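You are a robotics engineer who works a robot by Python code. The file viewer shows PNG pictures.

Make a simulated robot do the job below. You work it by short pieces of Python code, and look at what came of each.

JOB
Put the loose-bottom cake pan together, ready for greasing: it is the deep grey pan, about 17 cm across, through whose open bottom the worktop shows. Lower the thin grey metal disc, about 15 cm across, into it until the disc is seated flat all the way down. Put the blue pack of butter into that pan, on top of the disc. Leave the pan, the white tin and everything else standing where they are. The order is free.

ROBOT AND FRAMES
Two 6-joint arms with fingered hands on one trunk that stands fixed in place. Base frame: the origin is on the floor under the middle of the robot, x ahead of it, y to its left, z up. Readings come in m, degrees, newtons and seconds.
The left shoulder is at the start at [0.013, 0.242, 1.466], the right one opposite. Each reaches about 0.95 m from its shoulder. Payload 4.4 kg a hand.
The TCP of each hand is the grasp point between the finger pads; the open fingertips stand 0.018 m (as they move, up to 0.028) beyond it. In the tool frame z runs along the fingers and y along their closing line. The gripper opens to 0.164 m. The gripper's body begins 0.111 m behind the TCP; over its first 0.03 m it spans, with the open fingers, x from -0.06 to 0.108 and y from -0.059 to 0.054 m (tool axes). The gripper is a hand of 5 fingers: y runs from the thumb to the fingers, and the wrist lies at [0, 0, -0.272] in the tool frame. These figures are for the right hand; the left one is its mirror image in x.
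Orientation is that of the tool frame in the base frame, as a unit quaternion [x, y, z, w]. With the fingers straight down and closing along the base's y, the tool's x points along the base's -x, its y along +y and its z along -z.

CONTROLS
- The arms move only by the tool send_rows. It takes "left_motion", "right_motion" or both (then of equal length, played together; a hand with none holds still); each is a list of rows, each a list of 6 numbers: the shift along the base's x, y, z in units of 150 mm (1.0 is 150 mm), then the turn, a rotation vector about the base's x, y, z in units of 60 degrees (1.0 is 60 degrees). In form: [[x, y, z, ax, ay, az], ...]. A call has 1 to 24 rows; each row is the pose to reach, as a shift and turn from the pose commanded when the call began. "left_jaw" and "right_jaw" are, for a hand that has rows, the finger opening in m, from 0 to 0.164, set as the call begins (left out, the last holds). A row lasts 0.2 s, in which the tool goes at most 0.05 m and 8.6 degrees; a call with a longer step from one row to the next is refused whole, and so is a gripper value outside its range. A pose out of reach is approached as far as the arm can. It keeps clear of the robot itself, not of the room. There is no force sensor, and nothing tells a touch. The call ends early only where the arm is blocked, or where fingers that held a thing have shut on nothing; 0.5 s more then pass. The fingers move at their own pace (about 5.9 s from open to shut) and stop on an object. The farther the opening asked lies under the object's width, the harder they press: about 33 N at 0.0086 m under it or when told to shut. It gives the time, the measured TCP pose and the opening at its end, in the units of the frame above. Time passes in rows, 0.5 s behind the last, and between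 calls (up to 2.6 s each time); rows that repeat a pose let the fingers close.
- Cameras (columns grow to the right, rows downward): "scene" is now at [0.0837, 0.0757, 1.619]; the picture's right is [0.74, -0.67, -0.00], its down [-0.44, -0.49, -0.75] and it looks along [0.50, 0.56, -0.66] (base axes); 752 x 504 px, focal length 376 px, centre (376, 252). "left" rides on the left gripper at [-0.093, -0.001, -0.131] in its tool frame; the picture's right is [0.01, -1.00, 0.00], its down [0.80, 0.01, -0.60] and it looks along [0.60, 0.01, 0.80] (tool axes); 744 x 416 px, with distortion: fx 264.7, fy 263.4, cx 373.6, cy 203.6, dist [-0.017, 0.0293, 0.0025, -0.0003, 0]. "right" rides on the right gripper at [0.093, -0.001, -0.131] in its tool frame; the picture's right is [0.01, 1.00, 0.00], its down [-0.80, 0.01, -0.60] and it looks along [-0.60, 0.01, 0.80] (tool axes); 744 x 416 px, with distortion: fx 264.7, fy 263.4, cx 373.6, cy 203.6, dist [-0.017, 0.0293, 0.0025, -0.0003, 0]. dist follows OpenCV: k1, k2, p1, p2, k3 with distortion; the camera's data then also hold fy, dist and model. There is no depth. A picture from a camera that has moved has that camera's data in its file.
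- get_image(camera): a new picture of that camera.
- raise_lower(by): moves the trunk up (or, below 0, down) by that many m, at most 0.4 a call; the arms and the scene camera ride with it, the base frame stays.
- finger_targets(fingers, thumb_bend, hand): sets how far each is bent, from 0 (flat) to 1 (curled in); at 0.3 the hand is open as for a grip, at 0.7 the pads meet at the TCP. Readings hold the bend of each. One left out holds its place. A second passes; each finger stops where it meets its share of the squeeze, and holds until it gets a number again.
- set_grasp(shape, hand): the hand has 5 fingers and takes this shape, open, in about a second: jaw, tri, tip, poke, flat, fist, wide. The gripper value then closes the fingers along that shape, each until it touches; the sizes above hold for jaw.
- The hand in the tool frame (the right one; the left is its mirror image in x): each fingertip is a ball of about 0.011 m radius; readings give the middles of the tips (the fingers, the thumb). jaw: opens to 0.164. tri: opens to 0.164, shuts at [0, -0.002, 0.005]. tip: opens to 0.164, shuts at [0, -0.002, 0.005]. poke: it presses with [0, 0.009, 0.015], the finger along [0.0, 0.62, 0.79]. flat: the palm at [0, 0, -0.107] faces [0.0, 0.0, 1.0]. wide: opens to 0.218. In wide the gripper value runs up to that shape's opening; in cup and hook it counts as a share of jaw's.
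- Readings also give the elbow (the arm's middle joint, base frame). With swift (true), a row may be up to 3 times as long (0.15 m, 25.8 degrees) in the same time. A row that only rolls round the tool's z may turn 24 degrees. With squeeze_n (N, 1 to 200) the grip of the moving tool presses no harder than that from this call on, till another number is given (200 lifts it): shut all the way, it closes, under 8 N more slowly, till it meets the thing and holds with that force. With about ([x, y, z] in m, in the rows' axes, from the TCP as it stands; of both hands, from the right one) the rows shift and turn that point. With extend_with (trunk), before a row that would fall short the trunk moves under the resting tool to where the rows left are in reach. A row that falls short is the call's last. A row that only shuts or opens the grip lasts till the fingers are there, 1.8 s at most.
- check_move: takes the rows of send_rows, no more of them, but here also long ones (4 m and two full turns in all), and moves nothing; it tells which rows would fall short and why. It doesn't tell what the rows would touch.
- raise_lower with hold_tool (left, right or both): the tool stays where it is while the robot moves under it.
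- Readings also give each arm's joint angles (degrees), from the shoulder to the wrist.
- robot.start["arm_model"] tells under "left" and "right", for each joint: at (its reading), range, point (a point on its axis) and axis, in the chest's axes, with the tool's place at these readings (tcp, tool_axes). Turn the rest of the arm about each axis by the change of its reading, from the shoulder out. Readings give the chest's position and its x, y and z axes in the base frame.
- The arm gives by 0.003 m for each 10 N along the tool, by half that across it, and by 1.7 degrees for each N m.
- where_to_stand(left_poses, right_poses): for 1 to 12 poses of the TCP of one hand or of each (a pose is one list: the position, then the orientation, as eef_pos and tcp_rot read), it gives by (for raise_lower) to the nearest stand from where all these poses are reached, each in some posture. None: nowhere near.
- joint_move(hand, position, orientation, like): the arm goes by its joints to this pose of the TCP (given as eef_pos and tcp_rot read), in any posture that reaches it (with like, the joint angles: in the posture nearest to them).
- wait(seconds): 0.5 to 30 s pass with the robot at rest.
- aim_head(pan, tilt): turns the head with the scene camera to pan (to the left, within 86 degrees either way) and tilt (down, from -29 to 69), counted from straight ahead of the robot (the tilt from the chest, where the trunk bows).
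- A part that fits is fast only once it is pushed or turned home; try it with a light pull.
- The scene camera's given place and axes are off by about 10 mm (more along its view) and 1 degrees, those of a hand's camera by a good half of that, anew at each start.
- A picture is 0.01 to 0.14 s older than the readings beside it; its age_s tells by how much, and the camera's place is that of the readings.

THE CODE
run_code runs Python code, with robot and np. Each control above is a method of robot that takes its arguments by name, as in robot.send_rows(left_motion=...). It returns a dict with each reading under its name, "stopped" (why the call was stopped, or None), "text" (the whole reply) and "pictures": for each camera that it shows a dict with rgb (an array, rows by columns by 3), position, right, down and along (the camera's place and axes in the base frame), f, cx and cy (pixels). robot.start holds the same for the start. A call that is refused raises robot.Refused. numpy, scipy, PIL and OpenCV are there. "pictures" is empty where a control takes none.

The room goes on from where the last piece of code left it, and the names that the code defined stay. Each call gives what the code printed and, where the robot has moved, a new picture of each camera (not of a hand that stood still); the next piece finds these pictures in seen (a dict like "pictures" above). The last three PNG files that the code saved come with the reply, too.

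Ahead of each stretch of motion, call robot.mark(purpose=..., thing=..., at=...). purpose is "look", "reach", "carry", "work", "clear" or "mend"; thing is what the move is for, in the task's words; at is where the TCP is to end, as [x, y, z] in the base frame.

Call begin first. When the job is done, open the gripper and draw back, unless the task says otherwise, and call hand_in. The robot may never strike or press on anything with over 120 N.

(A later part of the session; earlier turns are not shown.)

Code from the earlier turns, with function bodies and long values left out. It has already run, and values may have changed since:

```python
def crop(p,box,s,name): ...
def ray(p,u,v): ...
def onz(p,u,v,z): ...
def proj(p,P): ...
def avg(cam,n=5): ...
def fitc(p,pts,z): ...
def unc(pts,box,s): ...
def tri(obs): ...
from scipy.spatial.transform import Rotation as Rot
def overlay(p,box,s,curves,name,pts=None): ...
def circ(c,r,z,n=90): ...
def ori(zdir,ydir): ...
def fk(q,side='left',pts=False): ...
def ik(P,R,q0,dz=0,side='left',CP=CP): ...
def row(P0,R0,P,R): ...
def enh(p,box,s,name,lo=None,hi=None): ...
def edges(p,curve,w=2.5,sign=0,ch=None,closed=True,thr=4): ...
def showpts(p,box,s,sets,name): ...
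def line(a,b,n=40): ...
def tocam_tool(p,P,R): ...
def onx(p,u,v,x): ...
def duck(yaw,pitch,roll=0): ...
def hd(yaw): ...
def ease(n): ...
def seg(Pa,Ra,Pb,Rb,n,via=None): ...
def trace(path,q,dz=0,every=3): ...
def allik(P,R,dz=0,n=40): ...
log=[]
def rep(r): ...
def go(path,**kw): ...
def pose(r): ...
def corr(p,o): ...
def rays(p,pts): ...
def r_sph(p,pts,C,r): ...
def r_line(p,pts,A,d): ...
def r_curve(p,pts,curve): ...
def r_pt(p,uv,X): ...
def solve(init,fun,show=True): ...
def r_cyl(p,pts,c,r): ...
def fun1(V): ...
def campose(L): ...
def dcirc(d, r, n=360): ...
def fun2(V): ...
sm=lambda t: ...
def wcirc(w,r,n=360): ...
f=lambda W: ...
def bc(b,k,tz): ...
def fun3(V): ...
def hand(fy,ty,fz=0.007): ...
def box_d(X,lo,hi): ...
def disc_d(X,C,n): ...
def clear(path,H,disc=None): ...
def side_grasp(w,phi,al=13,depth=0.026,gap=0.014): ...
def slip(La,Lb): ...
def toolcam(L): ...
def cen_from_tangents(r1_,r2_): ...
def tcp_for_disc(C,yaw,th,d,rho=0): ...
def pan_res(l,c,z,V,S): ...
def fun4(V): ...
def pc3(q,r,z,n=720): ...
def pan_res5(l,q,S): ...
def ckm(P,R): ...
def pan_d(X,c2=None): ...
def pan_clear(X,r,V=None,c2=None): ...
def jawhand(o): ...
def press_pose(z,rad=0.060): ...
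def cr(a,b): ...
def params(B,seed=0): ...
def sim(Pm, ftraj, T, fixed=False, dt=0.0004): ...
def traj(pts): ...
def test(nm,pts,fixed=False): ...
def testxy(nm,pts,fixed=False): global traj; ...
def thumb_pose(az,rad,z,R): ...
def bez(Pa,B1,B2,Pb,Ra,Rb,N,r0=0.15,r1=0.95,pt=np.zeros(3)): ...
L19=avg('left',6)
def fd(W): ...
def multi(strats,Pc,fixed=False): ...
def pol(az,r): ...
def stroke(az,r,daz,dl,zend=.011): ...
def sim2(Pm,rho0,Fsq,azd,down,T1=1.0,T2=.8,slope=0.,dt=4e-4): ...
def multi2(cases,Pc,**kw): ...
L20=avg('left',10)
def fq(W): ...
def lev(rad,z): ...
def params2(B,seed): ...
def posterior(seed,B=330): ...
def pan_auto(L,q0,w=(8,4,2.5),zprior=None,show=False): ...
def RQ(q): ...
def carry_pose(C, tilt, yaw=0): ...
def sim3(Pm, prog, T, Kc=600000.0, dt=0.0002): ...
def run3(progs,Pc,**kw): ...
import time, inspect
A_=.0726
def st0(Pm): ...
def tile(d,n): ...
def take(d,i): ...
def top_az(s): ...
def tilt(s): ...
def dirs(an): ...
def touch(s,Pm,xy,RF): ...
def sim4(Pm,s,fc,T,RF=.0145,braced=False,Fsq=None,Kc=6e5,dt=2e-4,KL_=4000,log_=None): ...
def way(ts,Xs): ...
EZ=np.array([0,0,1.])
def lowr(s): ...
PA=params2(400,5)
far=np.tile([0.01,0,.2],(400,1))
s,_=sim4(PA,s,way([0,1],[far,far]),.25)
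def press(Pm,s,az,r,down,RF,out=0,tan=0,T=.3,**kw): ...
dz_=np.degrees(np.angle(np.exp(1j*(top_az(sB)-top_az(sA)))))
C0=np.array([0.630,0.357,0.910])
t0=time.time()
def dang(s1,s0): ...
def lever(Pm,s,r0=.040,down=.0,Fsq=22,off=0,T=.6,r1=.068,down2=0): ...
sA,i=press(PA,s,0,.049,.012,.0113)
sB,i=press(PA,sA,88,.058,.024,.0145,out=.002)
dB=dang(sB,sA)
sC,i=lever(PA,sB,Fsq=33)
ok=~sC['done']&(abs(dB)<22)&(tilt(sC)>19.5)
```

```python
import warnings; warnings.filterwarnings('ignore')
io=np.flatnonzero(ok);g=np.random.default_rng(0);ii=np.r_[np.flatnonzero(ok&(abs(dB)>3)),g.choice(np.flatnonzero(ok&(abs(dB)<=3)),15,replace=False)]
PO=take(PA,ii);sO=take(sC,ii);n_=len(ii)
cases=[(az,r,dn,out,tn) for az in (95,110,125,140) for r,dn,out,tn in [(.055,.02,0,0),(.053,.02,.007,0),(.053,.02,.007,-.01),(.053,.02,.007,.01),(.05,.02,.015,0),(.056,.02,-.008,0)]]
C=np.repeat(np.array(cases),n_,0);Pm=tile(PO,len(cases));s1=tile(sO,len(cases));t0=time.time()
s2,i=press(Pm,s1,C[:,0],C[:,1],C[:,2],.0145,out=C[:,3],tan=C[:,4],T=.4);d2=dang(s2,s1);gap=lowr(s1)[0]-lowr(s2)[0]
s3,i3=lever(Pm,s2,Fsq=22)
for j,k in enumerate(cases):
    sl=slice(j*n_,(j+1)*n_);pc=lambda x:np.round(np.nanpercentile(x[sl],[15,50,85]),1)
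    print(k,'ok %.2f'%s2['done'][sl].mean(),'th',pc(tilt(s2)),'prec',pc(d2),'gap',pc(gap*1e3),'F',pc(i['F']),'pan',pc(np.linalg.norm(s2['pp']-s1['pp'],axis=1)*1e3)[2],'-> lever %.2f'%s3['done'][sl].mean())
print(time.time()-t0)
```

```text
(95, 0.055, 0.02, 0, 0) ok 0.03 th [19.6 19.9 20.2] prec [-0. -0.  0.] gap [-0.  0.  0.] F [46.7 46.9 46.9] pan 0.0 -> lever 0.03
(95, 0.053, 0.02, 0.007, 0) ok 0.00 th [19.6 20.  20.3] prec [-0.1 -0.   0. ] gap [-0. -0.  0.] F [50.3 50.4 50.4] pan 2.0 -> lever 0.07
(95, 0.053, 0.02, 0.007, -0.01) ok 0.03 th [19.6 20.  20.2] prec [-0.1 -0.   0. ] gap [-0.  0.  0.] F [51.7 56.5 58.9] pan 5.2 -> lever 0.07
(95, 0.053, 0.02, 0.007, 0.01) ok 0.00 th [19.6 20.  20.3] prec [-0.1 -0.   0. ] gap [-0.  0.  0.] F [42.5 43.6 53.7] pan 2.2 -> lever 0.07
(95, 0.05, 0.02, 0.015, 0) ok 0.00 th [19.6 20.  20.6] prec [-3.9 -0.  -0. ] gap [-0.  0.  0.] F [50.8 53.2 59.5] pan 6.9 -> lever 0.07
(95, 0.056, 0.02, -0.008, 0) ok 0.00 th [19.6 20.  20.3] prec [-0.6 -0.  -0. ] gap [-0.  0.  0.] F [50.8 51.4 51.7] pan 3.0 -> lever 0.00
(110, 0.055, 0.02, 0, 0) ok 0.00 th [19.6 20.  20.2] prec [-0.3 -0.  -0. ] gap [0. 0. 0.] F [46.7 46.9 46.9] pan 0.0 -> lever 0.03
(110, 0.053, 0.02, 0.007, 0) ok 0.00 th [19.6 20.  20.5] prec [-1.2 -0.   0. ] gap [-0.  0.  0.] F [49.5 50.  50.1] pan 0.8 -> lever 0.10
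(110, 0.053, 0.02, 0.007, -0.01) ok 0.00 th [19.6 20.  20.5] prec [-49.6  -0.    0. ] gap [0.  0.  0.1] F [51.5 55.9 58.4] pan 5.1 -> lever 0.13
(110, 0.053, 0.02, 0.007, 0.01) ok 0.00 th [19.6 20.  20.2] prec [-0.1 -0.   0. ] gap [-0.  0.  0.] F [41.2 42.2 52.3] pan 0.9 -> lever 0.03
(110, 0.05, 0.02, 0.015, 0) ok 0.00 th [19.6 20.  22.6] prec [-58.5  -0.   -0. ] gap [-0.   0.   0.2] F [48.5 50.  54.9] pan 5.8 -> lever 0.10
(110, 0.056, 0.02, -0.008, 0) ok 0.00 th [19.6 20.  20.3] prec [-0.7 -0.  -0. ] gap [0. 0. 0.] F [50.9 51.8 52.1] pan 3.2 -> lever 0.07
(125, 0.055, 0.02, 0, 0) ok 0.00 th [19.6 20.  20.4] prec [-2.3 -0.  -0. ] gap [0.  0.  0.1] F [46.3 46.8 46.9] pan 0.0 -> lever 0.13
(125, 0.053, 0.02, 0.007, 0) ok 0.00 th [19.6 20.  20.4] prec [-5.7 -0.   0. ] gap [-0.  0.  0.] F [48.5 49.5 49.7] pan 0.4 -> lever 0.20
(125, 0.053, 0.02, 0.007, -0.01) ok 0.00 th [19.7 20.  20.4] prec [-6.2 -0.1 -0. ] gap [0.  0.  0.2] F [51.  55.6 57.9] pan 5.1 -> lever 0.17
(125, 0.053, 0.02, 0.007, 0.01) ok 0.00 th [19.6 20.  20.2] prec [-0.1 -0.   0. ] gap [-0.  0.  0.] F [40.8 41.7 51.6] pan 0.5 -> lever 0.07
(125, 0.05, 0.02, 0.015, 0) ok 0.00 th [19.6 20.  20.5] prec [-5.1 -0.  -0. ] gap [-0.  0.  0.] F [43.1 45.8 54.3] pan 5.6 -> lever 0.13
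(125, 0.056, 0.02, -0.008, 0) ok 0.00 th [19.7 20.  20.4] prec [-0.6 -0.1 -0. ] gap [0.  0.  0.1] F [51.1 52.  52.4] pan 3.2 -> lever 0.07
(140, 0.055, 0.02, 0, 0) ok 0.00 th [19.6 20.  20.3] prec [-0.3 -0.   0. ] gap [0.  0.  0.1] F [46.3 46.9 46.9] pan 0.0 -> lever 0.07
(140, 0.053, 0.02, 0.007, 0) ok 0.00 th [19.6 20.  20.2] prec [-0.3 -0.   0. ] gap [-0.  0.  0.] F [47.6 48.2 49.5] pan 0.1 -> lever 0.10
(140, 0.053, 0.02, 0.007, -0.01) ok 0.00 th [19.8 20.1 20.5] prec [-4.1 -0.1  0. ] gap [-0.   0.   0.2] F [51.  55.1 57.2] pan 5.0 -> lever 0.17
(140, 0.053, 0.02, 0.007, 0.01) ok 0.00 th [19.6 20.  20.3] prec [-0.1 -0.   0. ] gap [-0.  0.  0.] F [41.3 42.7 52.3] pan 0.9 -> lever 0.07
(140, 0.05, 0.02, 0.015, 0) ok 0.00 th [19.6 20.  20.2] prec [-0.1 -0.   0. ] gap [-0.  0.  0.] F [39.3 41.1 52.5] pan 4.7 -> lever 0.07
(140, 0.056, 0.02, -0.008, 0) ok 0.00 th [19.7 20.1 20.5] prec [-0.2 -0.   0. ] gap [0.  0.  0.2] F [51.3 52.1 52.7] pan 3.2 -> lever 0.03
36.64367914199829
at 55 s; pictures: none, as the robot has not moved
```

```python
def relax(Pm,s,n=4):
    fr_=s['pp']+[0.01,0,.2]
    for _ in range(n):
        s=take(s,slice(None));s['SA'][:]=0;s,_=sim4(Pm,s,way([0,1],[fr_,fr_]),.02)
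    return s
def test(cases,PO,sO,RF=.0113):
    n_=len(PO['h']);C=np.repeat(np.array(cases),n_,0);Pm=tile(PO,len(cases));s1=tile(sO,len(cases));t0=time.time()
    s2,i=press(Pm,s1,C[:,0],C[:,1],C[:,2],RF,out=C[:,3],tan=C[:,4],T=.4);d2=dang(s2,s1);gap=lowr(s1)[0]-lowr(s2)[0]
    s3,i3=lever(Pm,s2,Fsq=22)
    for j,k in enumerate(cases):
        sl=slice(j*n_,(j+1)*n_);pc=lambda x:np.round(np.nanpercentile(x[sl],[15,50,85]),1)
        print(k,'ok %.2f'%s2['done'][sl].mean(),'th',pc(tilt(s2)),'prec',pc(d2),'gap',pc(gap*1e3),'F',pc(i['F'])[2],'pan',pc(np.linalg.norm(s2['pp']-s1['pp'],axis=1)*1e3)[2],'-> lever %.2f'%s3['done'][sl].mean())
    print(time.time()-t0);return s2,s3
cases=[(az,r,dn,out,tn) for az in (105,118,131) for r,dn,out,tn in [(.061,.022,0,0),(.060,.022,.005,0),(.060,.022,.005,-.01),(.060,.022,.0,-.02),(.058,.022,.01,-.01),(.061,.022,-.005,-.015),(.060,.022,.005,.01),(.061,.022,-.005,.015)]]
_=test(cases,PO,sO)
```

```text
(105, 0.061, 0.022, 0, 0) ok 0.00 th [19.6 20.1 20.4] prec [-68.5  -0.6  -0. ] gap [-0.   0.   0.1] F 51.5 pan 1.0 -> lever 0.17
(105, 0.06, 0.022, 0.005, 0) ok 0.03 th [19.6 20.2 29.3] prec [-120.    -1.9   -0. ] gap [-0.2  0.   1.9] F 53.0 pan 4.2 -> lever 0.23
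(105, 0.06, 0.022, 0.005, -0.01) ok 0.07 th [19.7 20.3 28.3] prec [-76.  -18.3  -0. ] gap [-2.8  0.   2. ] F 61.0 pan 7.1 -> lever 0.33
(105, 0.06, 0.022, 0.0, -0.02) ok 0.00 th [19.8 20.1 21. ] prec [-80.4  -0.7  -0.1] gap [0.  0.1 0.3] F 74.1 pan 12.3 -> lever 0.13
(105, 0.058, 0.022, 0.01, -0.01) ok 0.00 th [19.8 20.9 39.9] prec [-1.178e+02 -4.350e+01 -1.000e-01] gap [-0.6  0.2  8. ] F 61.6 pan 11.7 -> lever 0.33
(105, 0.061, 0.022, -0.005, -0.015) ok 0.00 th [19.7 20.1 20.4] prec [-57.5  -0.3  -0.1] gap [0.  0.  0.2] F 69.1 pan 7.4 -> lever 0.10
(105, 0.06, 0.022, 0.005, 0.01) ok 0.03 th [19.6 20.2 26.5] prec [-1.145e+02 -1.000e-01 -0.000e+00] gap [-0.   0.   1.7] F 55.4 pan 3.9 -> lever 0.17
(105, 0.061, 0.022, -0.005, 0.015) ok 0.00 th [19.6 20.  20.5] prec [-76.2  -0.1  -0. ] gap [-0.   0.   0.1] F 57.6 pan 4.3 -> lever 0.10
(118, 0.061, 0.022, 0, 0) ok 0.00 th [19.7 20.3 20.7] prec [-80.3 -19.3  -0.1] gap [0.  0.1 0.4] F 51.4 pan 3.7 -> lever 0.33
(118, 0.06, 0.022, 0.005, 0) ok 0.07 th [19.4 20.2 20.7] prec [-100.9  -27.5   -0. ] gap [-0.3  0.   0.6] F 52.8 pan 4.9 -> lever 0.33
(118, 0.06, 0.022, 0.005, -0.01) ok 0.03 th [19.6 20.4 21.8] prec [-64.1 -34.8  -0. ] gap [-0.4  0.1  0.6] F 60.4 pan 7.6 -> lever 0.47
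(118, 0.06, 0.022, 0.0, -0.02) ok 0.00 th [19.8 20.3 20.8] prec [-66.2 -19.3  -0. ] gap [-0.3  0.1  0.3] F 62.4 pan 12.2 -> lever 0.50
(118, 0.058, 0.022, 0.01, -0.01) ok 0.10 th [16.9 20.1 27. ] prec [-66.6 -40.   -0.1] gap [-3.1  0.   1.7] F 61.1 pan 11.7 -> lever 0.30
(118, 0.061, 0.022, -0.005, -0.015) ok 0.03 th [20.  20.3 20.5] prec [-61.8 -26.5  -0. ] gap [0.  0.1 0.4] F 63.0 pan 6.7 -> lever 0.30
(118, 0.06, 0.022, 0.005, 0.01) ok 0.00 th [19.6 20.1 21.3] prec [-71.7  -0.1  -0. ] gap [-0.   0.   0.5] F 55.3 pan 4.1 -> lever 0.33
(118, 0.061, 0.022, -0.005, 0.015) ok 0.00 th [19.8 20.1 20.6] prec [-45.6  -0.2  -0. ] gap [-0.   0.   0.3] F 59.0 pan 5.3 -> lever 0.23
(131, 0.061, 0.022, 0, 0) ok 0.00 th [19.8 20.2 20.5] prec [-55.1  -3.7  -0. ] gap [0.  0.1 0.3] F 51.4 pan 3.1 -> lever 0.40
(131, 0.06, 0.022, 0.005, 0) ok 0.07 th [19.5 20.1 20.5] prec [-49.4  -1.1  -0. ] gap [-0.2  0.   0.2] F 52.6 pan 3.1 -> lever 0.27
(131, 0.06, 0.022, 0.005, -0.01) ok 0.00 th [19.9 20.3 20.8] prec [-49.6 -12.1  -0. ] gap [-0.1  0.1  0.5] F 60.1 pan 7.1 -> lever 0.33
(131, 0.06, 0.022, 0.0, -0.02) ok 0.00 th [19.9 20.4 20.7] prec [-55.7 -41.7  -0.4] gap [0.  0.2 0.5] F 62.3 pan 12.5 -> lever 0.40
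(131, 0.058, 0.022, 0.01, -0.01) ok 0.03 th [19.4 20.2 25.6] prec [-53.9 -29.7  -0.2] gap [-1.4  0.   2.6] F 60.6 pan 10.8 -> lever 0.33
(131, 0.061, 0.022, -0.005, -0.015) ok 0.00 th [20.  20.4 20.6] prec [-54.  -39.4  -0. ] gap [0.  0.1 0.4] F 62.2 pan 7.7 -> lever 0.27
(131, 0.06, 0.022, 0.005, 0.01) ok 0.00 th [19.6 20.1 20.4] prec [-23.6  -0.1  -0. ] gap [0.  0.  0.2] F 56.1 pan 3.5 -> lever 0.33
(131, 0.061, 0.022, -0.005, 0.015) ok 0.00 th [19.8 20.1 20.4] prec [-18.9  -0.1  -0. ] gap [0.  0.  0.2] F 59.4 pan 5.6 -> lever 0.13
41.041311740875244
at 55 s; pictures: none, as the robot has not moved
```

```python
sR=relax(PO,sO,8);print(np.percentile(tilt(sR),[15,50,85]),np.percentile(np.linalg.norm(sR['SA'],axis=-1).max(1),[15,50,85]),np.percentile(np.linalg.norm(sO['SA'],axis=-1).max(1),[15,50,85]))
_=test(cases,PO,sR)
```

```text
[19.62129401 19.95151367 20.25113323] [2.7977333  4.33104367 7.39267275] [ 5.5081975  10.108726   14.77931869]
(105, 0.061, 0.022, 0, 0) ok 0.03 th [19.7 20.1 20.5] prec [-100.    -1.7   -0.5] gap [-0.   0.1  0.3] F 51.1 pan 2.4 -> lever 0.30
(105, 0.06, 0.022, 0.005, 0) ok 0.10 th [19.  20.2 21. ] prec [-85.4 -57.2  -0.2] gap [-2.6  0.   0.5] F 52.6 pan 4.2 -> lever 0.53
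(105, 0.06, 0.022, 0.005, -0.01) ok 0.13 th [18.6 20.4 25. ] prec [-90.  -52.   -0.9] gap [-4.1  0.1  0.5] F 60.2 pan 5.4 -> lever 0.47
(105, 0.06, 0.022, 0.0, -0.02) ok 0.00 th [19.9 20.2 21. ] prec [-87.7  -1.9  -0.3] gap [0.  0.1 0.4] F 68.0 pan 12.3 -> lever 0.30
(105, 0.058, 0.022, 0.01, -0.01) ok 0.10 th [15.8 20.4 29.3] prec [-85.7 -70.1  -1.1] gap [-3.4  0.1  2.9] F 61.1 pan 10.0 -> lever 0.53
(105, 0.061, 0.022, -0.005, -0.015) ok 0.03 th [19.8 20.2 20.5] prec [-82.9  -1.2  -0.3] gap [0.1 0.1 0.3] F 68.1 pan 7.4 -> lever 0.17
(105, 0.06, 0.022, 0.005, 0.01) ok 0.03 th [19.9 20.3 21. ] prec [-91.2 -59.3  -0.4] gap [-0.1  0.1  0.6] F 53.3 pan 4.3 -> lever 0.50
(105, 0.061, 0.022, -0.005, 0.015) ok 0.00 th [19.7 20.1 20.7] prec [-70.2  -0.9  -0.2] gap [-0.1  0.1  0.2] F 54.7 pan 5.1 -> lever 0.23
(118, 0.061, 0.022, 0, 0) ok 0.00 th [19.8 20.2 20.4] prec [-70.   -3.9  -0.4] gap [0.  0.1 0.3] F 51.0 pan 2.6 -> lever 0.37
(118, 0.06, 0.022, 0.005, 0) ok 0.07 th [19.8 20.3 20.9] prec [-68.3 -55.   -0.2] gap [-0.2  0.1  0.6] F 52.6 pan 4.6 -> lever 0.43
(118, 0.06, 0.022, 0.005, -0.01) ok 0.07 th [19.4 20.4 21.6] prec [-70.  -58.9  -0.1] gap [-2.9  0.2  0.6] F 58.8 pan 7.4 -> lever 0.43
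(118, 0.06, 0.022, 0.0, -0.02) ok 0.00 th [19.9 20.3 20.8] prec [-71.1 -50.   -0.9] gap [0.  0.2 0.5] F 61.7 pan 12.2 -> lever 0.57
(118, 0.058, 0.022, 0.01, -0.01) ok 0.20 th [12.6 20.3 27.8] prec [-70.5 -65.5 -25. ] gap [-4.7  0.   0.5] F 60.8 pan 11.3 -> lever 0.50
(118, 0.061, 0.022, -0.005, -0.015) ok 0.00 th [19.9 20.3 20.6] prec [-72.3 -28.3  -0.5] gap [0.1 0.2 0.4] F 62.1 pan 7.1 -> lever 0.43
(118, 0.06, 0.022, 0.005, 0.01) ok 0.00 th [19.8 20.3 20.7] prec [-63.3 -24.8  -0.3] gap [-0.   0.1  0.5] F 53.3 pan 4.2 -> lever 0.50
(118, 0.061, 0.022, -0.005, 0.015) ok 0.00 th [19.8 20.1 20.4] prec [-66.4  -1.2  -0.3] gap [-0.   0.1  0.2] F 55.9 pan 5.7 -> lever 0.27
(131, 0.061, 0.022, 0, 0) ok 0.00 th [19.8 20.2 20.5] prec [-52.8  -3.1  -0.3] gap [-0.   0.1  0.4] F 51.1 pan 2.2 -> lever 0.40
(131, 0.06, 0.022, 0.005, 0) ok 0.07 th [19.8 20.2 20.6] prec [-52.6 -35.4  -0.2] gap [-0.1  0.1  0.5] F 52.4 pan 3.4 -> lever 0.40
(131, 0.06, 0.022, 0.005, -0.01) ok 0.00 th [19.9 20.4 21.7] prec [-56.3 -49.   -0.5] gap [-0.1  0.1  0.5] F 59.7 pan 6.8 -> lever 0.43
(131, 0.06, 0.022, 0.0, -0.02) ok 0.03 th [20.  20.4 20.8] prec [-62.4 -45.7  -0.6] gap [0.  0.2 0.5] F 63.1 pan 12.2 -> lever 0.53
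(131, 0.058, 0.022, 0.01, -0.01) ok 0.07 th [19.1 20.2 28.1] prec [-59.5 -43.3  -1.9] gap [-1.7  0.1  0.7] F 60.6 pan 9.9 -> lever 0.40
(131, 0.061, 0.022, -0.005, -0.015) ok 0.00 th [20.  20.4 20.7] prec [-65.  -41.2  -0.4] gap [0.1 0.3 0.5] F 62.3 pan 7.2 -> lever 0.57
(131, 0.06, 0.022, 0.005, 0.01) ok 0.00 th [19.9 20.3 20.6] prec [-43.9  -3.3  -0.4] gap [-0.   0.1  0.5] F 53.7 pan 3.5 -> lever 0.50
(131, 0.061, 0.022, -0.005, 0.015) ok 0.00 th [19.8 20.2 20.5] prec [-39.1  -1.3  -0.2] gap [-0.   0.1  0.3] F 58.5 pan 5.7 -> lever 0.33
46.12986874580383
at 55 s; pictures: none, as the robot has not moved
```

```python
def params5(B,seed):
    g=np.random.default_rng(seed);Pm=params2(B,seed+100)
    Pm['mu']=g.choice([.25,.3,.4,.5,.6,.8,1.],B);Pm['muf']=np.maximum(Pm['muf'],Pm['mu']);Pm['mut']=np.maximum(Pm['mu'],g.choice([.4,.6,1.],B))
    Pm['tau']=g.choice([.008,.01,.015],B);Pm['K']=10**g.uniform(4.3,6.3,B);Pm['imp']=g.choice([3.,10.,30.,100.],B)
    return Pm
def st5(Pm):
    s=st0(Pm);B=len(Pm['h']);del s['SA'];s['Rp']=np.tile(np.eye(3),(B,1,1));return s
def skew(r):
    S=np.zeros(r.shape+(3,));S[...,0,1]=-r[...,2];S[...,0,2]=r[...,1];S[...,1,0]=r[...,2];S[...,1,2]=-r[...,0];S[...,2,0]=-r[...,1];S[...,2,1]=r[...,0];return S
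def sim5(Pm,s,fc,T,RF=.0145,braced=False,Fsq=None,KL_=4000,dt=.004,log_=None):
    s=take(s,slice(None));c,m,pp,Rp,done=s['c'],s['m'],s['pp'],s['Rp'],s['done'];B=len(c);A=A_;NS=32;ar=np.arange(B)[:,None];ht=Pm['t']/2;ez=EZ;E=np.eye(3)
    act=np.arange(NS)[None]<Pm['N'][:,None];an=(np.arange(NS)[None]+Pm['ph'][:,None])*2*np.pi/Pm['N'][:,None];nA=np.stack([np.cos(an),np.sin(an),0*an],-1)
    Md,Mp,Mf=.3,.4,.3;be=np.radians([0,3,6,9,12,15,18,21,24,27,30,34,38,43,50,58,68,79,90]);cb,sb=np.cos(be),np.sin(be);KL,KW=7,6;nd=KL+KW
    feet=dirs(np.arange(8)*np.pi/4)*.077;NC=nd+3+8;NA=14
    mu=np.c_[np.tile(Pm['mu'][:,None],(1,nd)),Pm['mut'],Pm['muf'],Pm['muf'],np.tile(Pm['mut'][:,None],(1,8))]
    K=np.tile(Pm['K'][:,None],(1,NC));K[:,nd+1:nd+3]=2e4;tau=Pm['tau'][:,None];Dn_=K*tau**2
    sd=np.r_[np.ones(nd+2),np.zeros(9)];sp=np.r_[-np.ones(nd),0,0,-1,np.ones(8)];sf=np.r_[np.zeros(nd+1),-1,1,np.zeros(8)]
    u_=np.zeros((B,15));acc=u_.copy();f=fc(0).copy();Fmax=np.zeros(B);thmax=np.zeros(B);tipmax=np.zeros(B);nit=0
    for it in range(int(T/dt)):
        Rt=Rp.transpose(0,2,1);cl=(Rt@(c-pp)[...,None])[...,0];ml=(Rt@m[...,None])[...,0]
        nm=(nA*ml[:,None]).sum(-1);pw=np.where(act,(nA*cl[:,None]).sum(-1)+A*np.sqrt(np.maximum(1-nm*nm,0))+ht[:,None]*np.abs(nm),-1)
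        iw=np.argsort(-pw,1)[:,:KW];il=np.argsort(-np.where(act,nm,-9),1)[:,:KL];nl=nA[ar,il];nw=nA[ar,iw]
        dm=nm[ar,il][...,None]*cb-ml[:,2,None,None]*sb
        pen=((nl*cl[:,None]).sum(-1)-Pm['rl'][:,None])[...,None]*cb-(cl[:,2]-Pm['h'])[:,None,None]*sb+A*np.sqrt(np.maximum(1-dm*dm,0))+ht[:,None,None]*np.abs(dm)
        j=pen.argmin(-1);D=np.concatenate([np.concatenate([nl*cb[j][...,None]-ez*sb[j][...,None],nw],1)@Rt,np.tile(-ez,(B,1,1))],1)
        Dm=(D*m[:,None]).sum(-1,keepdims=True);rad=D-Dm*m[:,None];r=A*rad/(np.linalg.norm(rad,axis=-1,keepdims=True)+1e-9)+ht[:,None,None]*np.tanh(Dm*20)*m[:,None]
        d=f-c;hf=(d*m).sum(1);q=d-hf[:,None]*m;q*=np.minimum(1,A/(np.linalg.norm(q,axis=1)+1e-9))[:,None];e=d-q;de=np.linalg.norm(e,axis=1)+1e-9
        u=(f-pp)*[1,1,0];ru=np.linalg.norm(u,axis=1)+1e-9;u/=ru[:,None];fl=(Rt@(f-pp)[...,None])[...,0];e2=u*np.maximum(Pm['R']-np.hypot(fl[:,0],fl[:,1]),1e-4)[:,None]-ez*np.maximum(fl[:,2]-.075,0)[:,None];d2=np.linalg.norm(e2,axis=1)
        ft=pp[:,None]+feet@Rt
        X=np.concatenate([c[:,None]+r,(c+q)[:,None],(f+e2)[:,None],ft],1);n=np.concatenate([-D,-(e/de[:,None])[:,None],-(e2/d2[:,None])[:,None],np.tile(ez,(B,8,1))],1)
        P_=np.c_[pen.min(-1),pw[ar,iw]-Pm['R'][:,None],-(c[:,2]+r[:,-1,2]),RF+ht-de,RF-d2,-ft[:,:,2]-(9 if braced else 0)]
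        ia=np.argsort(-(P_>0).astype(int),1,kind='stable')[:,:max(1,(P_>0).sum(1).max())];X=X[ar,ia];n=n[ar,ia];P_=P_[ar,ia];mu_=mu[ar,ia];Dn=Dn_[ar,ia]*(P_>0)*~done[:,None];Dt=Dn*Pm['imp'][:,None];m2=mu_**2/Pm['imp'][:,None];Dmid=Dn/(1+m2)
        EE=np.broadcast_to(E,X.shape+(3,));g_=lambda z:z[ia][...,None,None]
        J=np.concatenate([EE*g_(sd),-skew(X-c[:,None])*g_(sd),EE*g_(sp),-skew(X-pp[:,None])*g_(sp),EE*g_(sf)],-1);Jf=J.reshape(B,-1,15)
        aref=-2/tau[...,None]*(Jf@u_[...,None]).reshape(X.shape)+(P_/tau**2)[...,None]*n
        M=np.zeros((B,15,15));mp=1e6 if braced else Mp;M[:,np.arange(15),np.arange(15)]=np.r_[[Md]*3,[Md*A*A/3]*3,[mp]*3,[mp*.005]*3,[Mf+dt*150]*3];Mv=M[0].diagonal()
        Fs=np.array([KL_,KL_,2800.])*(fc(it*dt)-f)
        if Fsq is not None: Fs-=u*np.maximum((Fs*u).sum(1)-Fsq,0)[:,None]
        F0=np.zeros((B,15));F0[:,2]=-.7;F0[:,8]=-1.5;F0[:,12:]=Fs-150*u_[:,12:]
        def force(jar,i,hess=False):
            nn=n[i];jn=(jar*nn).sum(-1);jt=jar-jn[...,None]*nn;T_=np.linalg.norm(jt,axis=-1)+1e-14;t_=jt/T_[...,None];mi=mu_[i]
            top=jn>=mi*T_;bot=~top&(m2[i]*jn+mi*T_<=0);mid=~top&~bot;z=Dmid[i]*(jn-mi*T_)*mid;gv=nn-mi[...,None]*t_
            G=z[...,None]*gv+bot[...,None]*((Dn[i]*jn)[...,None]*nn+Dt[i][...,None]*jt)
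            if not hess: return G
            o=lambda a:a[...,:,None]*a[...,None,:];Pt=E-o(nn);x=lambda a:a[...,None,None]
            return G,x(Dmid[i]*mid)*o(gv)+x(-z*mi/T_)*(Pt-o(t_))+x(Dn[i]*bot)*o(nn)+x(Dt[i]*bot)*Pt
        i=np.flatnonzero(~done);Gall=np.zeros(X.shape)
        for k in range(25):
            Ji=Jf[i];jar=(Ji@acc[i][...,None]).reshape(len(i),X.shape[1],3)-aref[i];G,Hc=force(jar,i,True);Gall[i]=G
            g0=Mv*acc[i]-F0[i];gr=g0+(G.reshape(len(i),1,X.shape[1]*3)@Ji)[:,0];kp=np.sqrt((gr*gr/Mv).sum(1))>.01
            if not kp.any(): break
            i,Ji,jar,Hc,g0,gr=i[kp],Ji[kp],jar[kp],Hc[kp],g0[kp],gr[kp];nit+=1
            H=M[i]+Ji.transpose(0,2,1)@(Hc@J[i]).reshape(len(i),-1,15);p_=-np.linalg.solve(H,gr[...,None])[...,0];jp=(Ji@p_[...,None]).reshape(len(i),-1,3)
            a0=(g0*p_).sum(1);a1=(Mv*p_*p_).sum(1);d0=(gr*p_).sum(1);al=np.ones(len(i));d1=a0+a1+(force(jar+jp,i)*jp).sum((1,2));w_=np.flatnonzero(d1>-.1*d0)
            if len(w_):
                lo=np.zeros(len(w_));hi=np.ones(len(w_));dl=d0[w_];dh=d1[w_];jw,pw_,iw_=jar[w_],jp[w_],i[w_]
                for kk in range(8):
                    x=np.where(lo==0,hi/4,(lo+hi)/2);dx=a0[w_]+x*a1[w_]+(force(jw+x[:,None,None]*pw_,iw_)*pw_).sum((1,2));ng=dx<0
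                    lo=np.where(ng,x,lo);dl=np.where(ng,dx,dl);hi=np.where(ng,hi,x);dh=np.where(ng,dh,dx)
                al[w_]=lo+(hi-lo)*np.clip(-dl/(dh-dl+1e-30),.3,1)
            acc[i]+=al[:,None]*p_
        u_=(u_+dt*acc)*~done[:,None];c+=u_[:,:3]*dt;m+=cr(u_[:,3:6],m)*dt;m/=np.linalg.norm(m,axis=1,keepdims=True);f+=u_[:,12:]*dt
        if not braced: pp+=u_[:,6:9]*dt;Sk=skew(u_[:,9:12]*dt);Rp[:]=(E+Sk+Sk@Sk/2)@Rp
        Fmax=np.maximum(Fmax,np.linalg.norm(Fs,axis=1)*~done);thmax=np.maximum(thmax,tilt(s));tipmax=np.maximum(tipmax,np.degrees(np.arccos(np.minimum(Rp[:,2,2],1))))
        done|=ml[:,2]>np.cos(.22)
        if log_ is not None and it%25==0: log_.append((it*dt,c.copy(),m.copy(),f.copy(),Fs.copy(),pp.copy()))
    return s,dict(F=Fmax,thmax=thmax,tip=tipmax,nit=nit/(it+1))
P5=params5(300,1);s=st5(P5);far=np.tile([0.01,0,.2],(300,1))
t0=time.time();s50,i=sim5(P5,s,way([0,1],[far,far]),1.0);print(time.time()-t0,i['nit'],s50['done'].mean(),np.percentile(tilt(s50),[5,50,95]))
```

```text
3.59556245803833 7.696 0.0 [19.97294652 20.63470551 21.24096817]
at 55 s; pictures: none, as the robot has not moved
```

```python
def press5(Pm,s,az,r,down,RF,out=0,tan=0,T=1.,hold=1.,**kw):
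    an=top_az(s)+np.radians(az);er=dirs(an);et=dirs(an+np.pi/2);X=touch(s,Pm,s['pp']+er*np.reshape(r,(-1,1)),RF)
    Y=X-EZ*np.reshape(down,(-1,1))+er*np.reshape(out,(-1,1))+et*np.reshape(tan,(-1,1))
    return sim5(Pm,s,way([0,T,T+hold,T+hold+.4,99],[X+EZ*.001,Y,Y,X+EZ*.02,X+EZ*.02]),T+hold+.6,RF=RF,**kw)
def lever5(Pm,s,r0=.040,down=.0,Fsq=22,off=0,T=1.,hold=.5,r1=.068):
    an=top_az(s)+np.radians(off);er=dirs(an);X=touch(s,Pm,s['pp']+er*np.reshape(r0,(-1,1)),.0145);Y=X+er*np.reshape(r1-r0,(-1,1))-EZ*np.reshape(down,(-1,1));U=X+EZ*.02
    return sim5(Pm,s,way([0,T,T+hold,T+hold+.2,99],[X+EZ*.0005,Y,Y,U,U]),T+hold+.4,braced=True,Fsq=Fsq,KL_=6000)
t0=time.time();pq=lambda x:np.round(np.nanpercentile(x,[5,25,50,75,95]),1)
s5A,i=press5(P5,s50,0,.049,.012,.0113,T=.6,hold=1.4);print('a',s5A['done'].mean(),pq(tilt(s5A)),pq(i['F']),time.time()-t0)
s5B,i=press5(P5,s5A,88,.058,.024,.0145,out=.002,T=.8,hold=1.4);d5=dang(s5B,s5A);print('b',s5B['done'].mean(),pq(tilt(s5B)),pq(d5),pq(i['F']),time.time()-t0)
s5C,i=lever5(P5,s5B,Fsq=30,hold=1.5);print('c',s5C['done'].mean(),pq(tilt(s5C)),pq(i['F']),time.time()-t0)
ok5=~s5C['done']&(abs(d5)<22)&(tilt(s5C)>19.5)&(tilt(s50)-tilt(s5C)<1);ok5b=ok5&(abs(d5)>3);print(ok5.sum(),ok5b.sum())
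P5['lk']=np.round(np.log10(P5['K'])*2)/2
for k in ['mu','h','N','t','lk','imp']: print(k,{float(u):(int((ok5&(P5[k]==u)).sum()),int((ok5b&(P5[k]==u)).sum())) for u in np.unique(P5[k])})
```

```text
a 0.06666666666666667 [12.4 18.7 19.4 20.  20.6] [ 8.4 23.1 25.5 28.1 30. ] 9.372907400131226
b 0.15333333333333332 [11.9 18.5 19.7 20.3 20.9] [-107.8  -90.5  -18.6   -2.4    0. ] [ 0.  31.4 54.  57.4 59.7] 23.603917598724365
c 0.37666666666666665 [11.5 12.2 18.  19.3 20.3] [ 0.  30.1 32.7 34.  35. ] 33.789982080459595
35 7
mu {0.25: (1, 0), 0.3: (9, 3), 0.4: (4, 0), 0.5: (10, 1), 0.6: (5, 1), 0.8: (4, 2), 1.0: (2, 0)}
h {0.002: (8, 0), 0.003: (7, 1), 0.004: (13, 3), 0.005: (7, 3)}
N {16.0: (9, 3), 20.0: (6, 0), 24.0: (10, 2), 32.0: (10, 2)}
t {0.0015: (14, 2), 0.002: (11, 1), 0.003: (10, 4)}
lk {4.5: (1, 1), 5.0: (2, 0), 5.5: (7, 2), 6.0: (24, 4), 6.5: (1, 0)}
imp {3.0: (4, 3), 10.0: (7, 1), 30.0: (10, 0), 100.0: (14, 3)}
at 55 s; pictures: none, as the robot has not moved
```

```python
i5=np.flatnonzero(ok5);PO5=take(P5,i5);sO5=take(s5C,i5)
def test5(cases,PO,sO,RF=.0113,**kw):
    n_=len(PO['h']);C=np.repeat(np.array(cases),n_,0);Pm=tile(PO,len(cases));s1=tile(sO,len(cases));t0=time.time()
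    s2,i=press5(Pm,s1,C[:,0],C[:,1],C[:,2],RF,out=C[:,3],tan=C[:,4],T=1.,hold=1.2,**kw);d2=dang(s2,s1);gap=lowr(s1)[0]-lowr(s2)[0]
    s3,i3=press5(Pm,s2,0,.059,.012,.0113,out=.006,T=.6,hold=.4)
    s4,i4=lever5(Pm,s2,Fsq=22,hold=.2)
    for j,k in enumerate(cases):
        sl=slice(j*n_,(j+1)*n_);pc=lambda x:np.round(np.nanpercentile(x[sl],[15,50,85]),1)
        print(k,'ok %.2f'%s2['done'][sl].mean(),'th',pc(tilt(s2)),'prec',pc(d2),'gap',pc(gap*1e3),'F',pc(i['F'])[2],'tip',pc(i['tip'])[2],'pan',pc(np.linalg.norm(s2['pp']-s1['pp'],axis=1)*1e3)[2],'-> top %.2f lever %.2f'%((tilt(s3)[sl]<16.5).mean(),s4['done'][sl].mean()))
    print(time.time()-t0);return s2,s3
np.set_printoptions(suppress=True)
cases=[(az,r,dn,out,tn) for az in (105,120) for r,dn,out,tn in [(.061,.022,0,0),(.060,.022,.005,0),(.060,.022,.005,-.01),(.060,.022,.0,-.02),(.058,.022,.01,-.01),(.060,.022,.005,.01)]]
_=test5(cases,PO5,sO5)
```

```text
(105, 0.061, 0.022, 0, 0) ok 0.00 th [19.8 20.1 21. ] prec [-75.2  -1.   -0.2] gap [-0.  -0.   0.6] F 54.8 tip 1.5 pan 2.8 -> top 0.14 lever 0.09
(105, 0.06, 0.022, 0.005, 0) ok 0.00 th [19.8 20.1 20.6] prec [-73.7  -0.9  -0.2] gap [-0.  -0.   0.1] F 57.9 tip 5.0 pan 4.5 -> top 0.09 lever 0.14
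(105, 0.06, 0.022, 0.005, -0.01) ok 0.00 th [19.8 20.2 21. ] prec [-80.7  -1.2  -0.5] gap [-0.   0.   0.9] F 64.3 tip 4.5 pan 8.4 -> top 0.17 lever 0.20
(105, 0.06, 0.022, 0.0, -0.02) ok 0.00 th [19.9 20.1 20.9] prec [-78.   -2.   -0.6] gap [-0.   0.   0.7] F 75.8 tip 2.2 pan 13.6 -> top 0.00 lever 0.09
(105, 0.058, 0.022, 0.01, -0.01) ok 0.00 th [19.8 20.1 21.5] prec [-85.7  -1.4  -0.6] gap [-0.1 -0.   1.2] F 65.9 tip 6.4 pan 14.8 -> top 0.03 lever 0.14
(105, 0.06, 0.022, 0.005, 0.01) ok 0.00 th [19.8 20.1 20.9] prec [-72.5  -2.2  -0.5] gap [-0.  -0.   0.2] F 61.5 tip 4.9 pan 4.9 -> top 0.11 lever 0.20
(120, 0.061, 0.022, 0, 0) ok 0.00 th [19.9 20.2 20.8] prec [-59.3  -1.   -0.2] gap [-0.   0.   0.7] F 54.7 tip 1.9 pan 2.9 -> top 0.09 lever 0.06
(120, 0.06, 0.022, 0.005, 0) ok 0.00 th [19.9 20.2 21.1] prec [-62.3  -1.1  -0.2] gap [-0.   0.   0.9] F 58.0 tip 4.9 pan 5.7 -> top 0.09 lever 0.06
(120, 0.06, 0.022, 0.005, -0.01) ok 0.00 th [19.9 20.2 21.7] prec [-58.5  -0.9   0.5] gap [-0.   0.   1.6] F 64.2 tip 4.9 pan 7.5 -> top 0.23 lever 0.23
(120, 0.06, 0.022, 0.0, -0.02) ok 0.00 th [19.9 20.2 21.8] prec [-62.9  -3.7  -1.2] gap [0.  0.1 1.9] F 71.1 tip 2.1 pan 14.0 -> top 0.11 lever 0.11
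(120, 0.058, 0.022, 0.01, -0.01) ok 0.00 th [19.8 20.2 20.9] prec [-63.2  -1.5  -0.6] gap [-0.   0.   0.8] F 64.5 tip 5.3 pan 8.0 -> top 0.17 lever 0.14
(120, 0.06, 0.022, 0.005, 0.01) ok 0.00 th [19.8 20.2 20.6] prec [-55.9  -3.   -0.7] gap [-0.  -0.   0.3] F 61.5 tip 6.8 pan 6.0 -> top 0.06 lever 0.09
53.37193846702576
at 55 s; pictures: none, as the robot has not moved
```

```python
for r in log[-9:]: print(r['time'],list(r['pictures'].keys()))
for k,v in list(globals().items()):
    if isinstance(v,dict) and 'rgb' in v and np.shape(v['rgb'])[0]==416: print(k,campose(v)[0].round(4))
```

```text
33.1 []
36.1 []
38.5 []
42.7 []
45.6 []
50.3 []
51.8 []
53.9 []
55.3 []
R0 [ 0.6609 -0.2411  1.1019]
L0 [0.3618 0.5464 1.1884]
Lt [-0.0002 -0.0009  0.0004]
Rt [ 0.002   0.0011 -0.0013]
L1 [0.5088 0.5789 1.0509]
Lt1 [-0.0019  0.0001 -0.0001]
Lnom [0. 0. 0.]
L2 [0.5823 0.614  1.0524]
L3 [0.582  0.6139 1.0523]
lt [ 0.0056 -0.0007  0.0107]
L4 [0.6027 0.3755 1.0799]
L5 [0.6027 0.3755 1.0799]
l5 [0.609  0.378  1.0723]
L6 [0.482  0.4269 0.9773]
l6 [0.4871 0.4354 0.9705]
L7 [0.5252 0.4676 0.9684]
L9 [0.5254 0.4674 0.9683]
L10 [0.529  0.4612 1.0153]
L11 [0.529  0.4612 1.0153]
L12 [0.6091 0.336  1.0795]
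l12 [0.6162 0.3408 1.0703]
l [0.6151 0.3414 1.0704]
L13 [0.6194 0.342  1.0053]
l13 [0.625  0.3476 0.9961]
L14 [0.6187 0.3409 1.0059]
L15 [0.5716 0.3166 1.0764]
l15 [0.5762 0.3227 1.0671]
L16 [0.5561 0.3878 1.0054]
l16 [0.5588 0.3928 0.9947]
L17 [0.5574 0.3871 0.9629]
L18 [0.696  0.2976 1.0258]
l18 [0.7032 0.2999 1.0163]
L19 [0.7052 0.2938 0.9739]
l19 [0.7124 0.2963 0.9644]
L20 [0.5732 0.3219 1.0082]
l20 [0.5774 0.318  0.9976]
L21 [0.5693 0.3201 0.9701]
L22 [0.5673 0.3173 0.9726]
L23 [0.5661 0.3158 0.9746]
L [0.5732 0.3219 1.0082]
L24 [0.5661 0.3158 0.9746]
at 55 s; pictures: none, as the robot has not moved
```

```python
enh(L20,(340,30,660,290),4,'a.png'); enh(L19,(340,0,744,330),3,'b.png')
cases=[(az,.059,.016,out,tn) for az,out,tn in [(180,-.015,0),(180,0,.015),(150,-.015,0),(150,-.01,-.012),(150,0,-.016),(135,-.008,-.014),(120,-.012,-.01),(0,0,.016),(0,.004,.012),(90,0,.018),(90,0,-.018)]]
_=test5(cases,PO5,sO5,braced=True)
```

```text
(180, 0.059, 0.016, -0.015, 0) ok 0.00 th [19.9 20.2 20.5] prec [-0.   0.   0.1] gap [0.  0.1 0.2] F 64.3 tip 0.1 pan 0.0 -> top 0.00 lever 0.00
(180, 0.059, 0.016, 0, 0.015) ok 0.00 th [19.9 20.2 20.5] prec [0.  0.1 0.6] gap [-0.   0.   0.1] F 59.9 tip 0.1 pan 0.0 -> top 0.00 lever 0.00
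(150, 0.059, 0.016, -0.015, 0) ok 0.00 th [19.9 20.2 20.5] prec [-0.7 -0.2 -0.1] gap [0.  0.1 0.2] F 64.6 tip 0.1 pan 0.0 -> top 0.00 lever 0.03
(150, 0.059, 0.016, -0.01, -0.012) ok 0.00 th [19.9 20.1 20.5] prec [-1.5 -0.3 -0.2] gap [0.  0.1 0.2] F 66.2 tip 0.1 pan 0.0 -> top 0.03 lever 0.00
(150, 0.059, 0.016, 0, -0.016) ok 0.00 th [19.9 20.2 20.5] prec [-36.8  -0.4  -0.2] gap [-0.   0.   0.1] F 65.2 tip 0.1 pan 0.0 -> top 0.06 lever 0.06
(135, 0.059, 0.016, -0.008, -0.014) ok 0.00 th [19.9 20.2 20.5] prec [-48.9  -0.4  -0.3] gap [0.  0.1 0.2] F 67.5 tip 0.1 pan 0.0 -> top 0.06 lever 0.11
(120, 0.059, 0.016, -0.012, -0.01) ok 0.00 th [19.8 20.1 20.5] prec [-1.9 -0.4 -0.3] gap [0.  0.1 0.2] F 66.3 tip 0.1 pan 0.0 -> top 0.03 lever 0.03
(0, 0.059, 0.016, 0, 0.016) ok 0.00 th [19.6 19.9 20.3] prec [-0.1 -0.   0.2] gap [-0.2 -0.1 -0. ] F 60.7 tip 0.1 pan 0.0 -> top 0.00 lever 0.03
(0, 0.059, 0.016, 0.004, 0.012) ok 0.06 th [19.5 19.8 20.3] prec [-0.1 -0.   0.6] gap [-0.2 -0.1 -0. ] F 58.6 tip 0.1 pan 0.0 -> top 0.06 lever 0.09
(90, 0.059, 0.016, 0, 0.018) ok 0.00 th [19.9 20.1 20.5] prec [-1.  -0.2 -0.1] gap [-0. -0.  0.] F 35.6 tip 0.1 pan 0.0 -> top 0.00 lever 0.00
(90, 0.059, 0.016, 0, -0.018) ok 0.00 th [19.8 20.  20.5] prec [-1.8 -0.5 -0.4] gap [0.  0.  0.1] F 73.4 tip 0.1 pan 0.0 -> top 0.00 lever 0.00
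26.146754503250122
at 55 s; pictures: a.png, b.png
```

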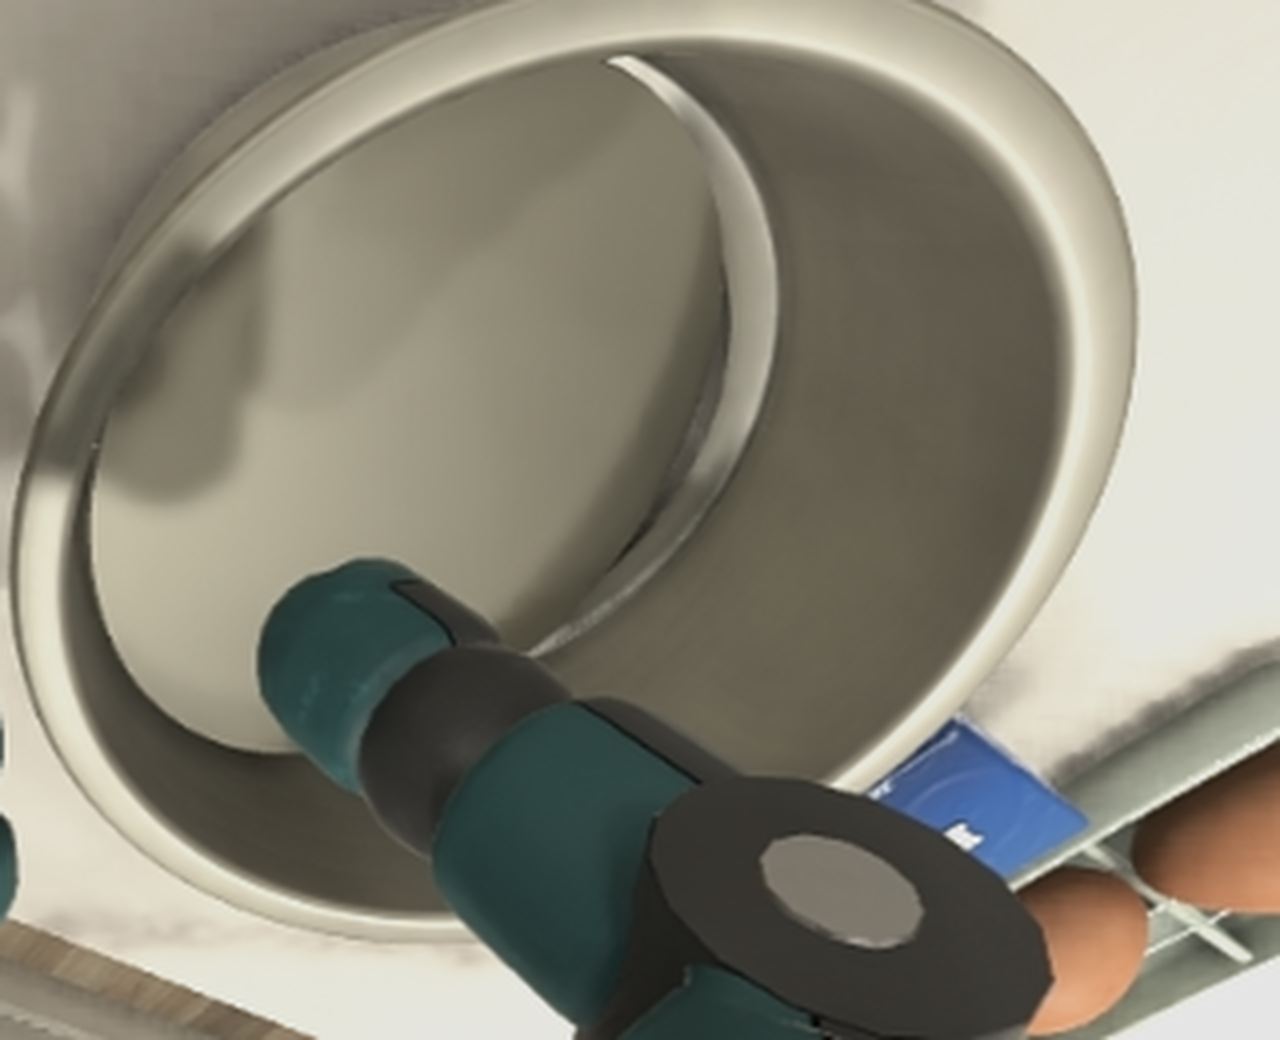

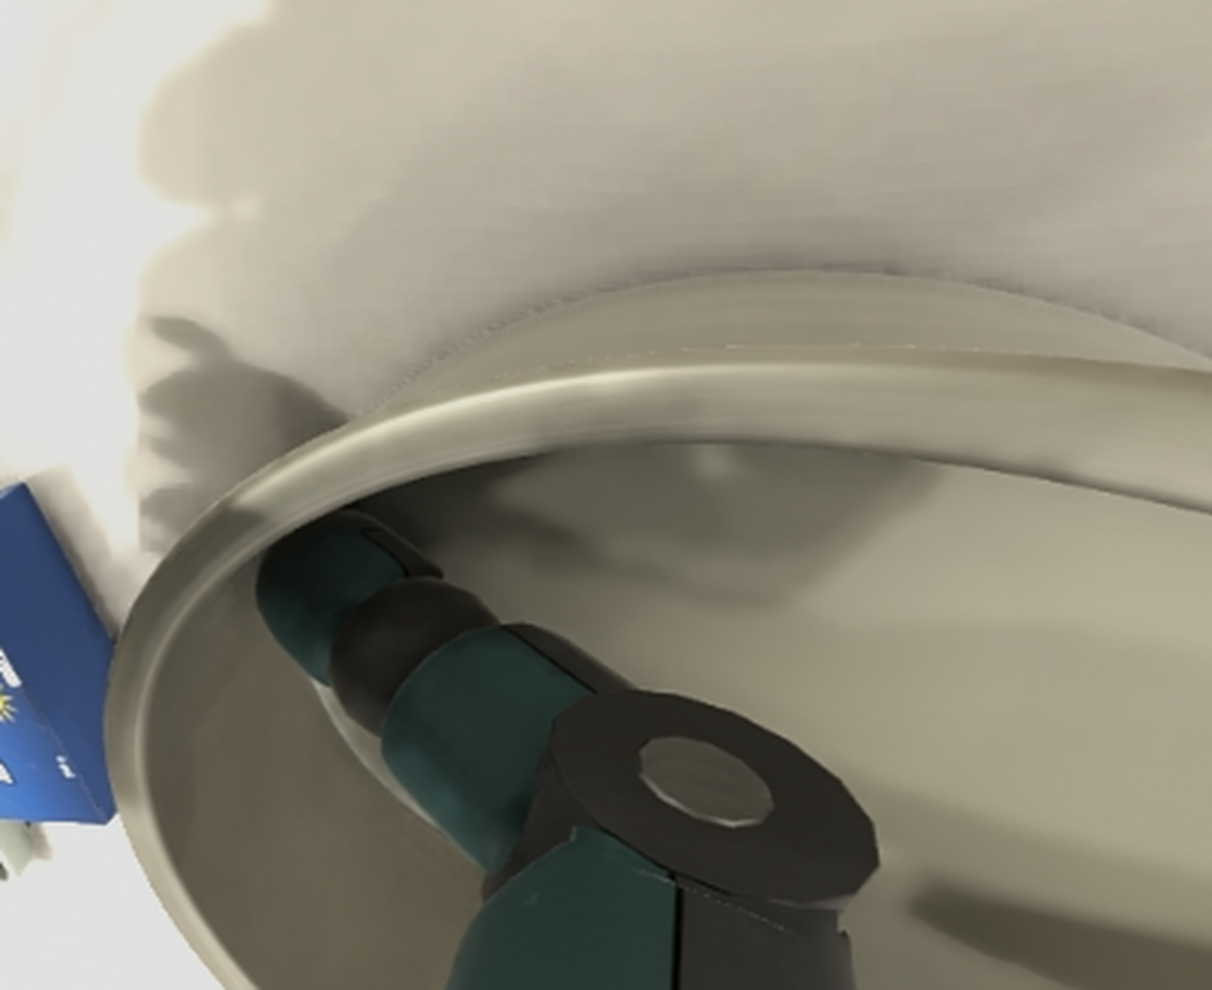

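```python
def cat(a,b): return {k:np.concatenate([a[k],b[k]]) for k in a if k in b}
PB=take(P5,np.flatnonzero(ok5b));sB5=take(s5C,np.flatnonzero(ok5b))
def more(seed,B=500):
    global PB,sB5
    P=params5(B,seed);P['K']=10**np.random.default_rng(seed+7).uniform(5.2,6.3,B);far=np.tile([0.01,0,.2],(B,1))
    s0_,i=sim5(P,st5(P),way([0,1],[far,far]),.4)
    a_,i=press5(P,s0_,0,.049,.012,.0113,T=.5,hold=1.);b_,i=press5(P,a_,88,.058,.024,.0145,out=.002,T=.8,hold=1.4);d=dang(b_,a_)
    j=np.flatnonzero(~b_['done']&(abs(d)<25)&(abs(d)>3.5));P,b_,s0_=take(P,j),take(b_,j),take(s0_,j)
    c_,i=lever5(P,b_,Fsq=30,hold=1.5);j=np.flatnonzero(~c_['done']&(tilt(c_)>19.3)&(tilt(s0_)-tilt(c_)<1.3))
    PB=cat(PB,take(P,j));sB5=cat(sB5,take(c_,j));print(len(PB['h']))
t0=time.time();more(11);print(time.time()-t0)
```

```text
50
35.92744302749634
at 55 s; pictures: none, as the robot has not moved
```

```python
more(12)
```

```text
97
at 55 s; pictures: none, as the robot has not moved
```

```python
cases=[(az,r,dn,out,tn) for az in (105,120) for r,dn,out,tn in [(.061,.022,0,0),(.060,.022,.005,0),(.060,.022,.005,-.01),(.060,.022,.005,.01)]]
_=test5(cases,PB,sB5)
```

```text
(105, 0.061, 0.022, 0, 0) ok 0.00 th [19.7 20.3 20.9] prec [-78.9  -3.9  -0.4] gap [-0.1  0.1  0.4] F 54.0 tip 1.1 pan 3.3 -> top 0.09 lever 0.07
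(105, 0.06, 0.022, 0.005, 0) ok 0.03 th [19.7 20.3 21. ] prec [-77.3  -5.7  -0.4] gap [-0.1  0.1  0.7] F 56.6 tip 3.2 pan 4.2 -> top 0.10 lever 0.12
(105, 0.06, 0.022, 0.005, -0.01) ok 0.01 th [19.8 20.3 21.6] prec [-83.4 -26.6  -0.8] gap [-0.2  0.1  0.7] F 62.9 tip 3.2 pan 7.7 -> top 0.11 lever 0.18
(105, 0.06, 0.022, 0.005, 0.01) ok 0.01 th [19.7 20.3 20.8] prec [-69.7  -6.   -1. ] gap [-0.1  0.   0.5] F 56.3 tip 4.8 pan 5.1 -> top 0.08 lever 0.12
(120, 0.061, 0.022, 0, 0) ok 0.01 th [19.8 20.4 21.1] prec [-59.5  -4.9  -0.4] gap [-0.   0.1  0.8] F 53.9 tip 2.4 pan 3.2 -> top 0.08 lever 0.09
(120, 0.06, 0.022, 0.005, 0) ok 0.02 th [19.7 20.4 20.9] prec [-62.6  -6.3  -0.3] gap [-0.2  0.   0.6] F 56.5 tip 4.6 pan 3.3 -> top 0.11 lever 0.10
(120, 0.06, 0.022, 0.005, -0.01) ok 0.00 th [19.9 20.5 21.4] prec [-65.9 -34.7  -0.7] gap [-0.1  0.1  1.5] F 62.8 tip 4.4 pan 5.7 -> top 0.16 lever 0.13
(120, 0.06, 0.022, 0.005, 0.01) ok 0.01 th [19.8 20.3 21.1] prec [-57.7  -6.   -1.4] gap [-0.1  0.1  0.6] F 55.8 tip 6.5 pan 5.5 -> top 0.11 lever 0.12
67.84899997711182
at 55 s; pictures: none, as the robot has not moved
```

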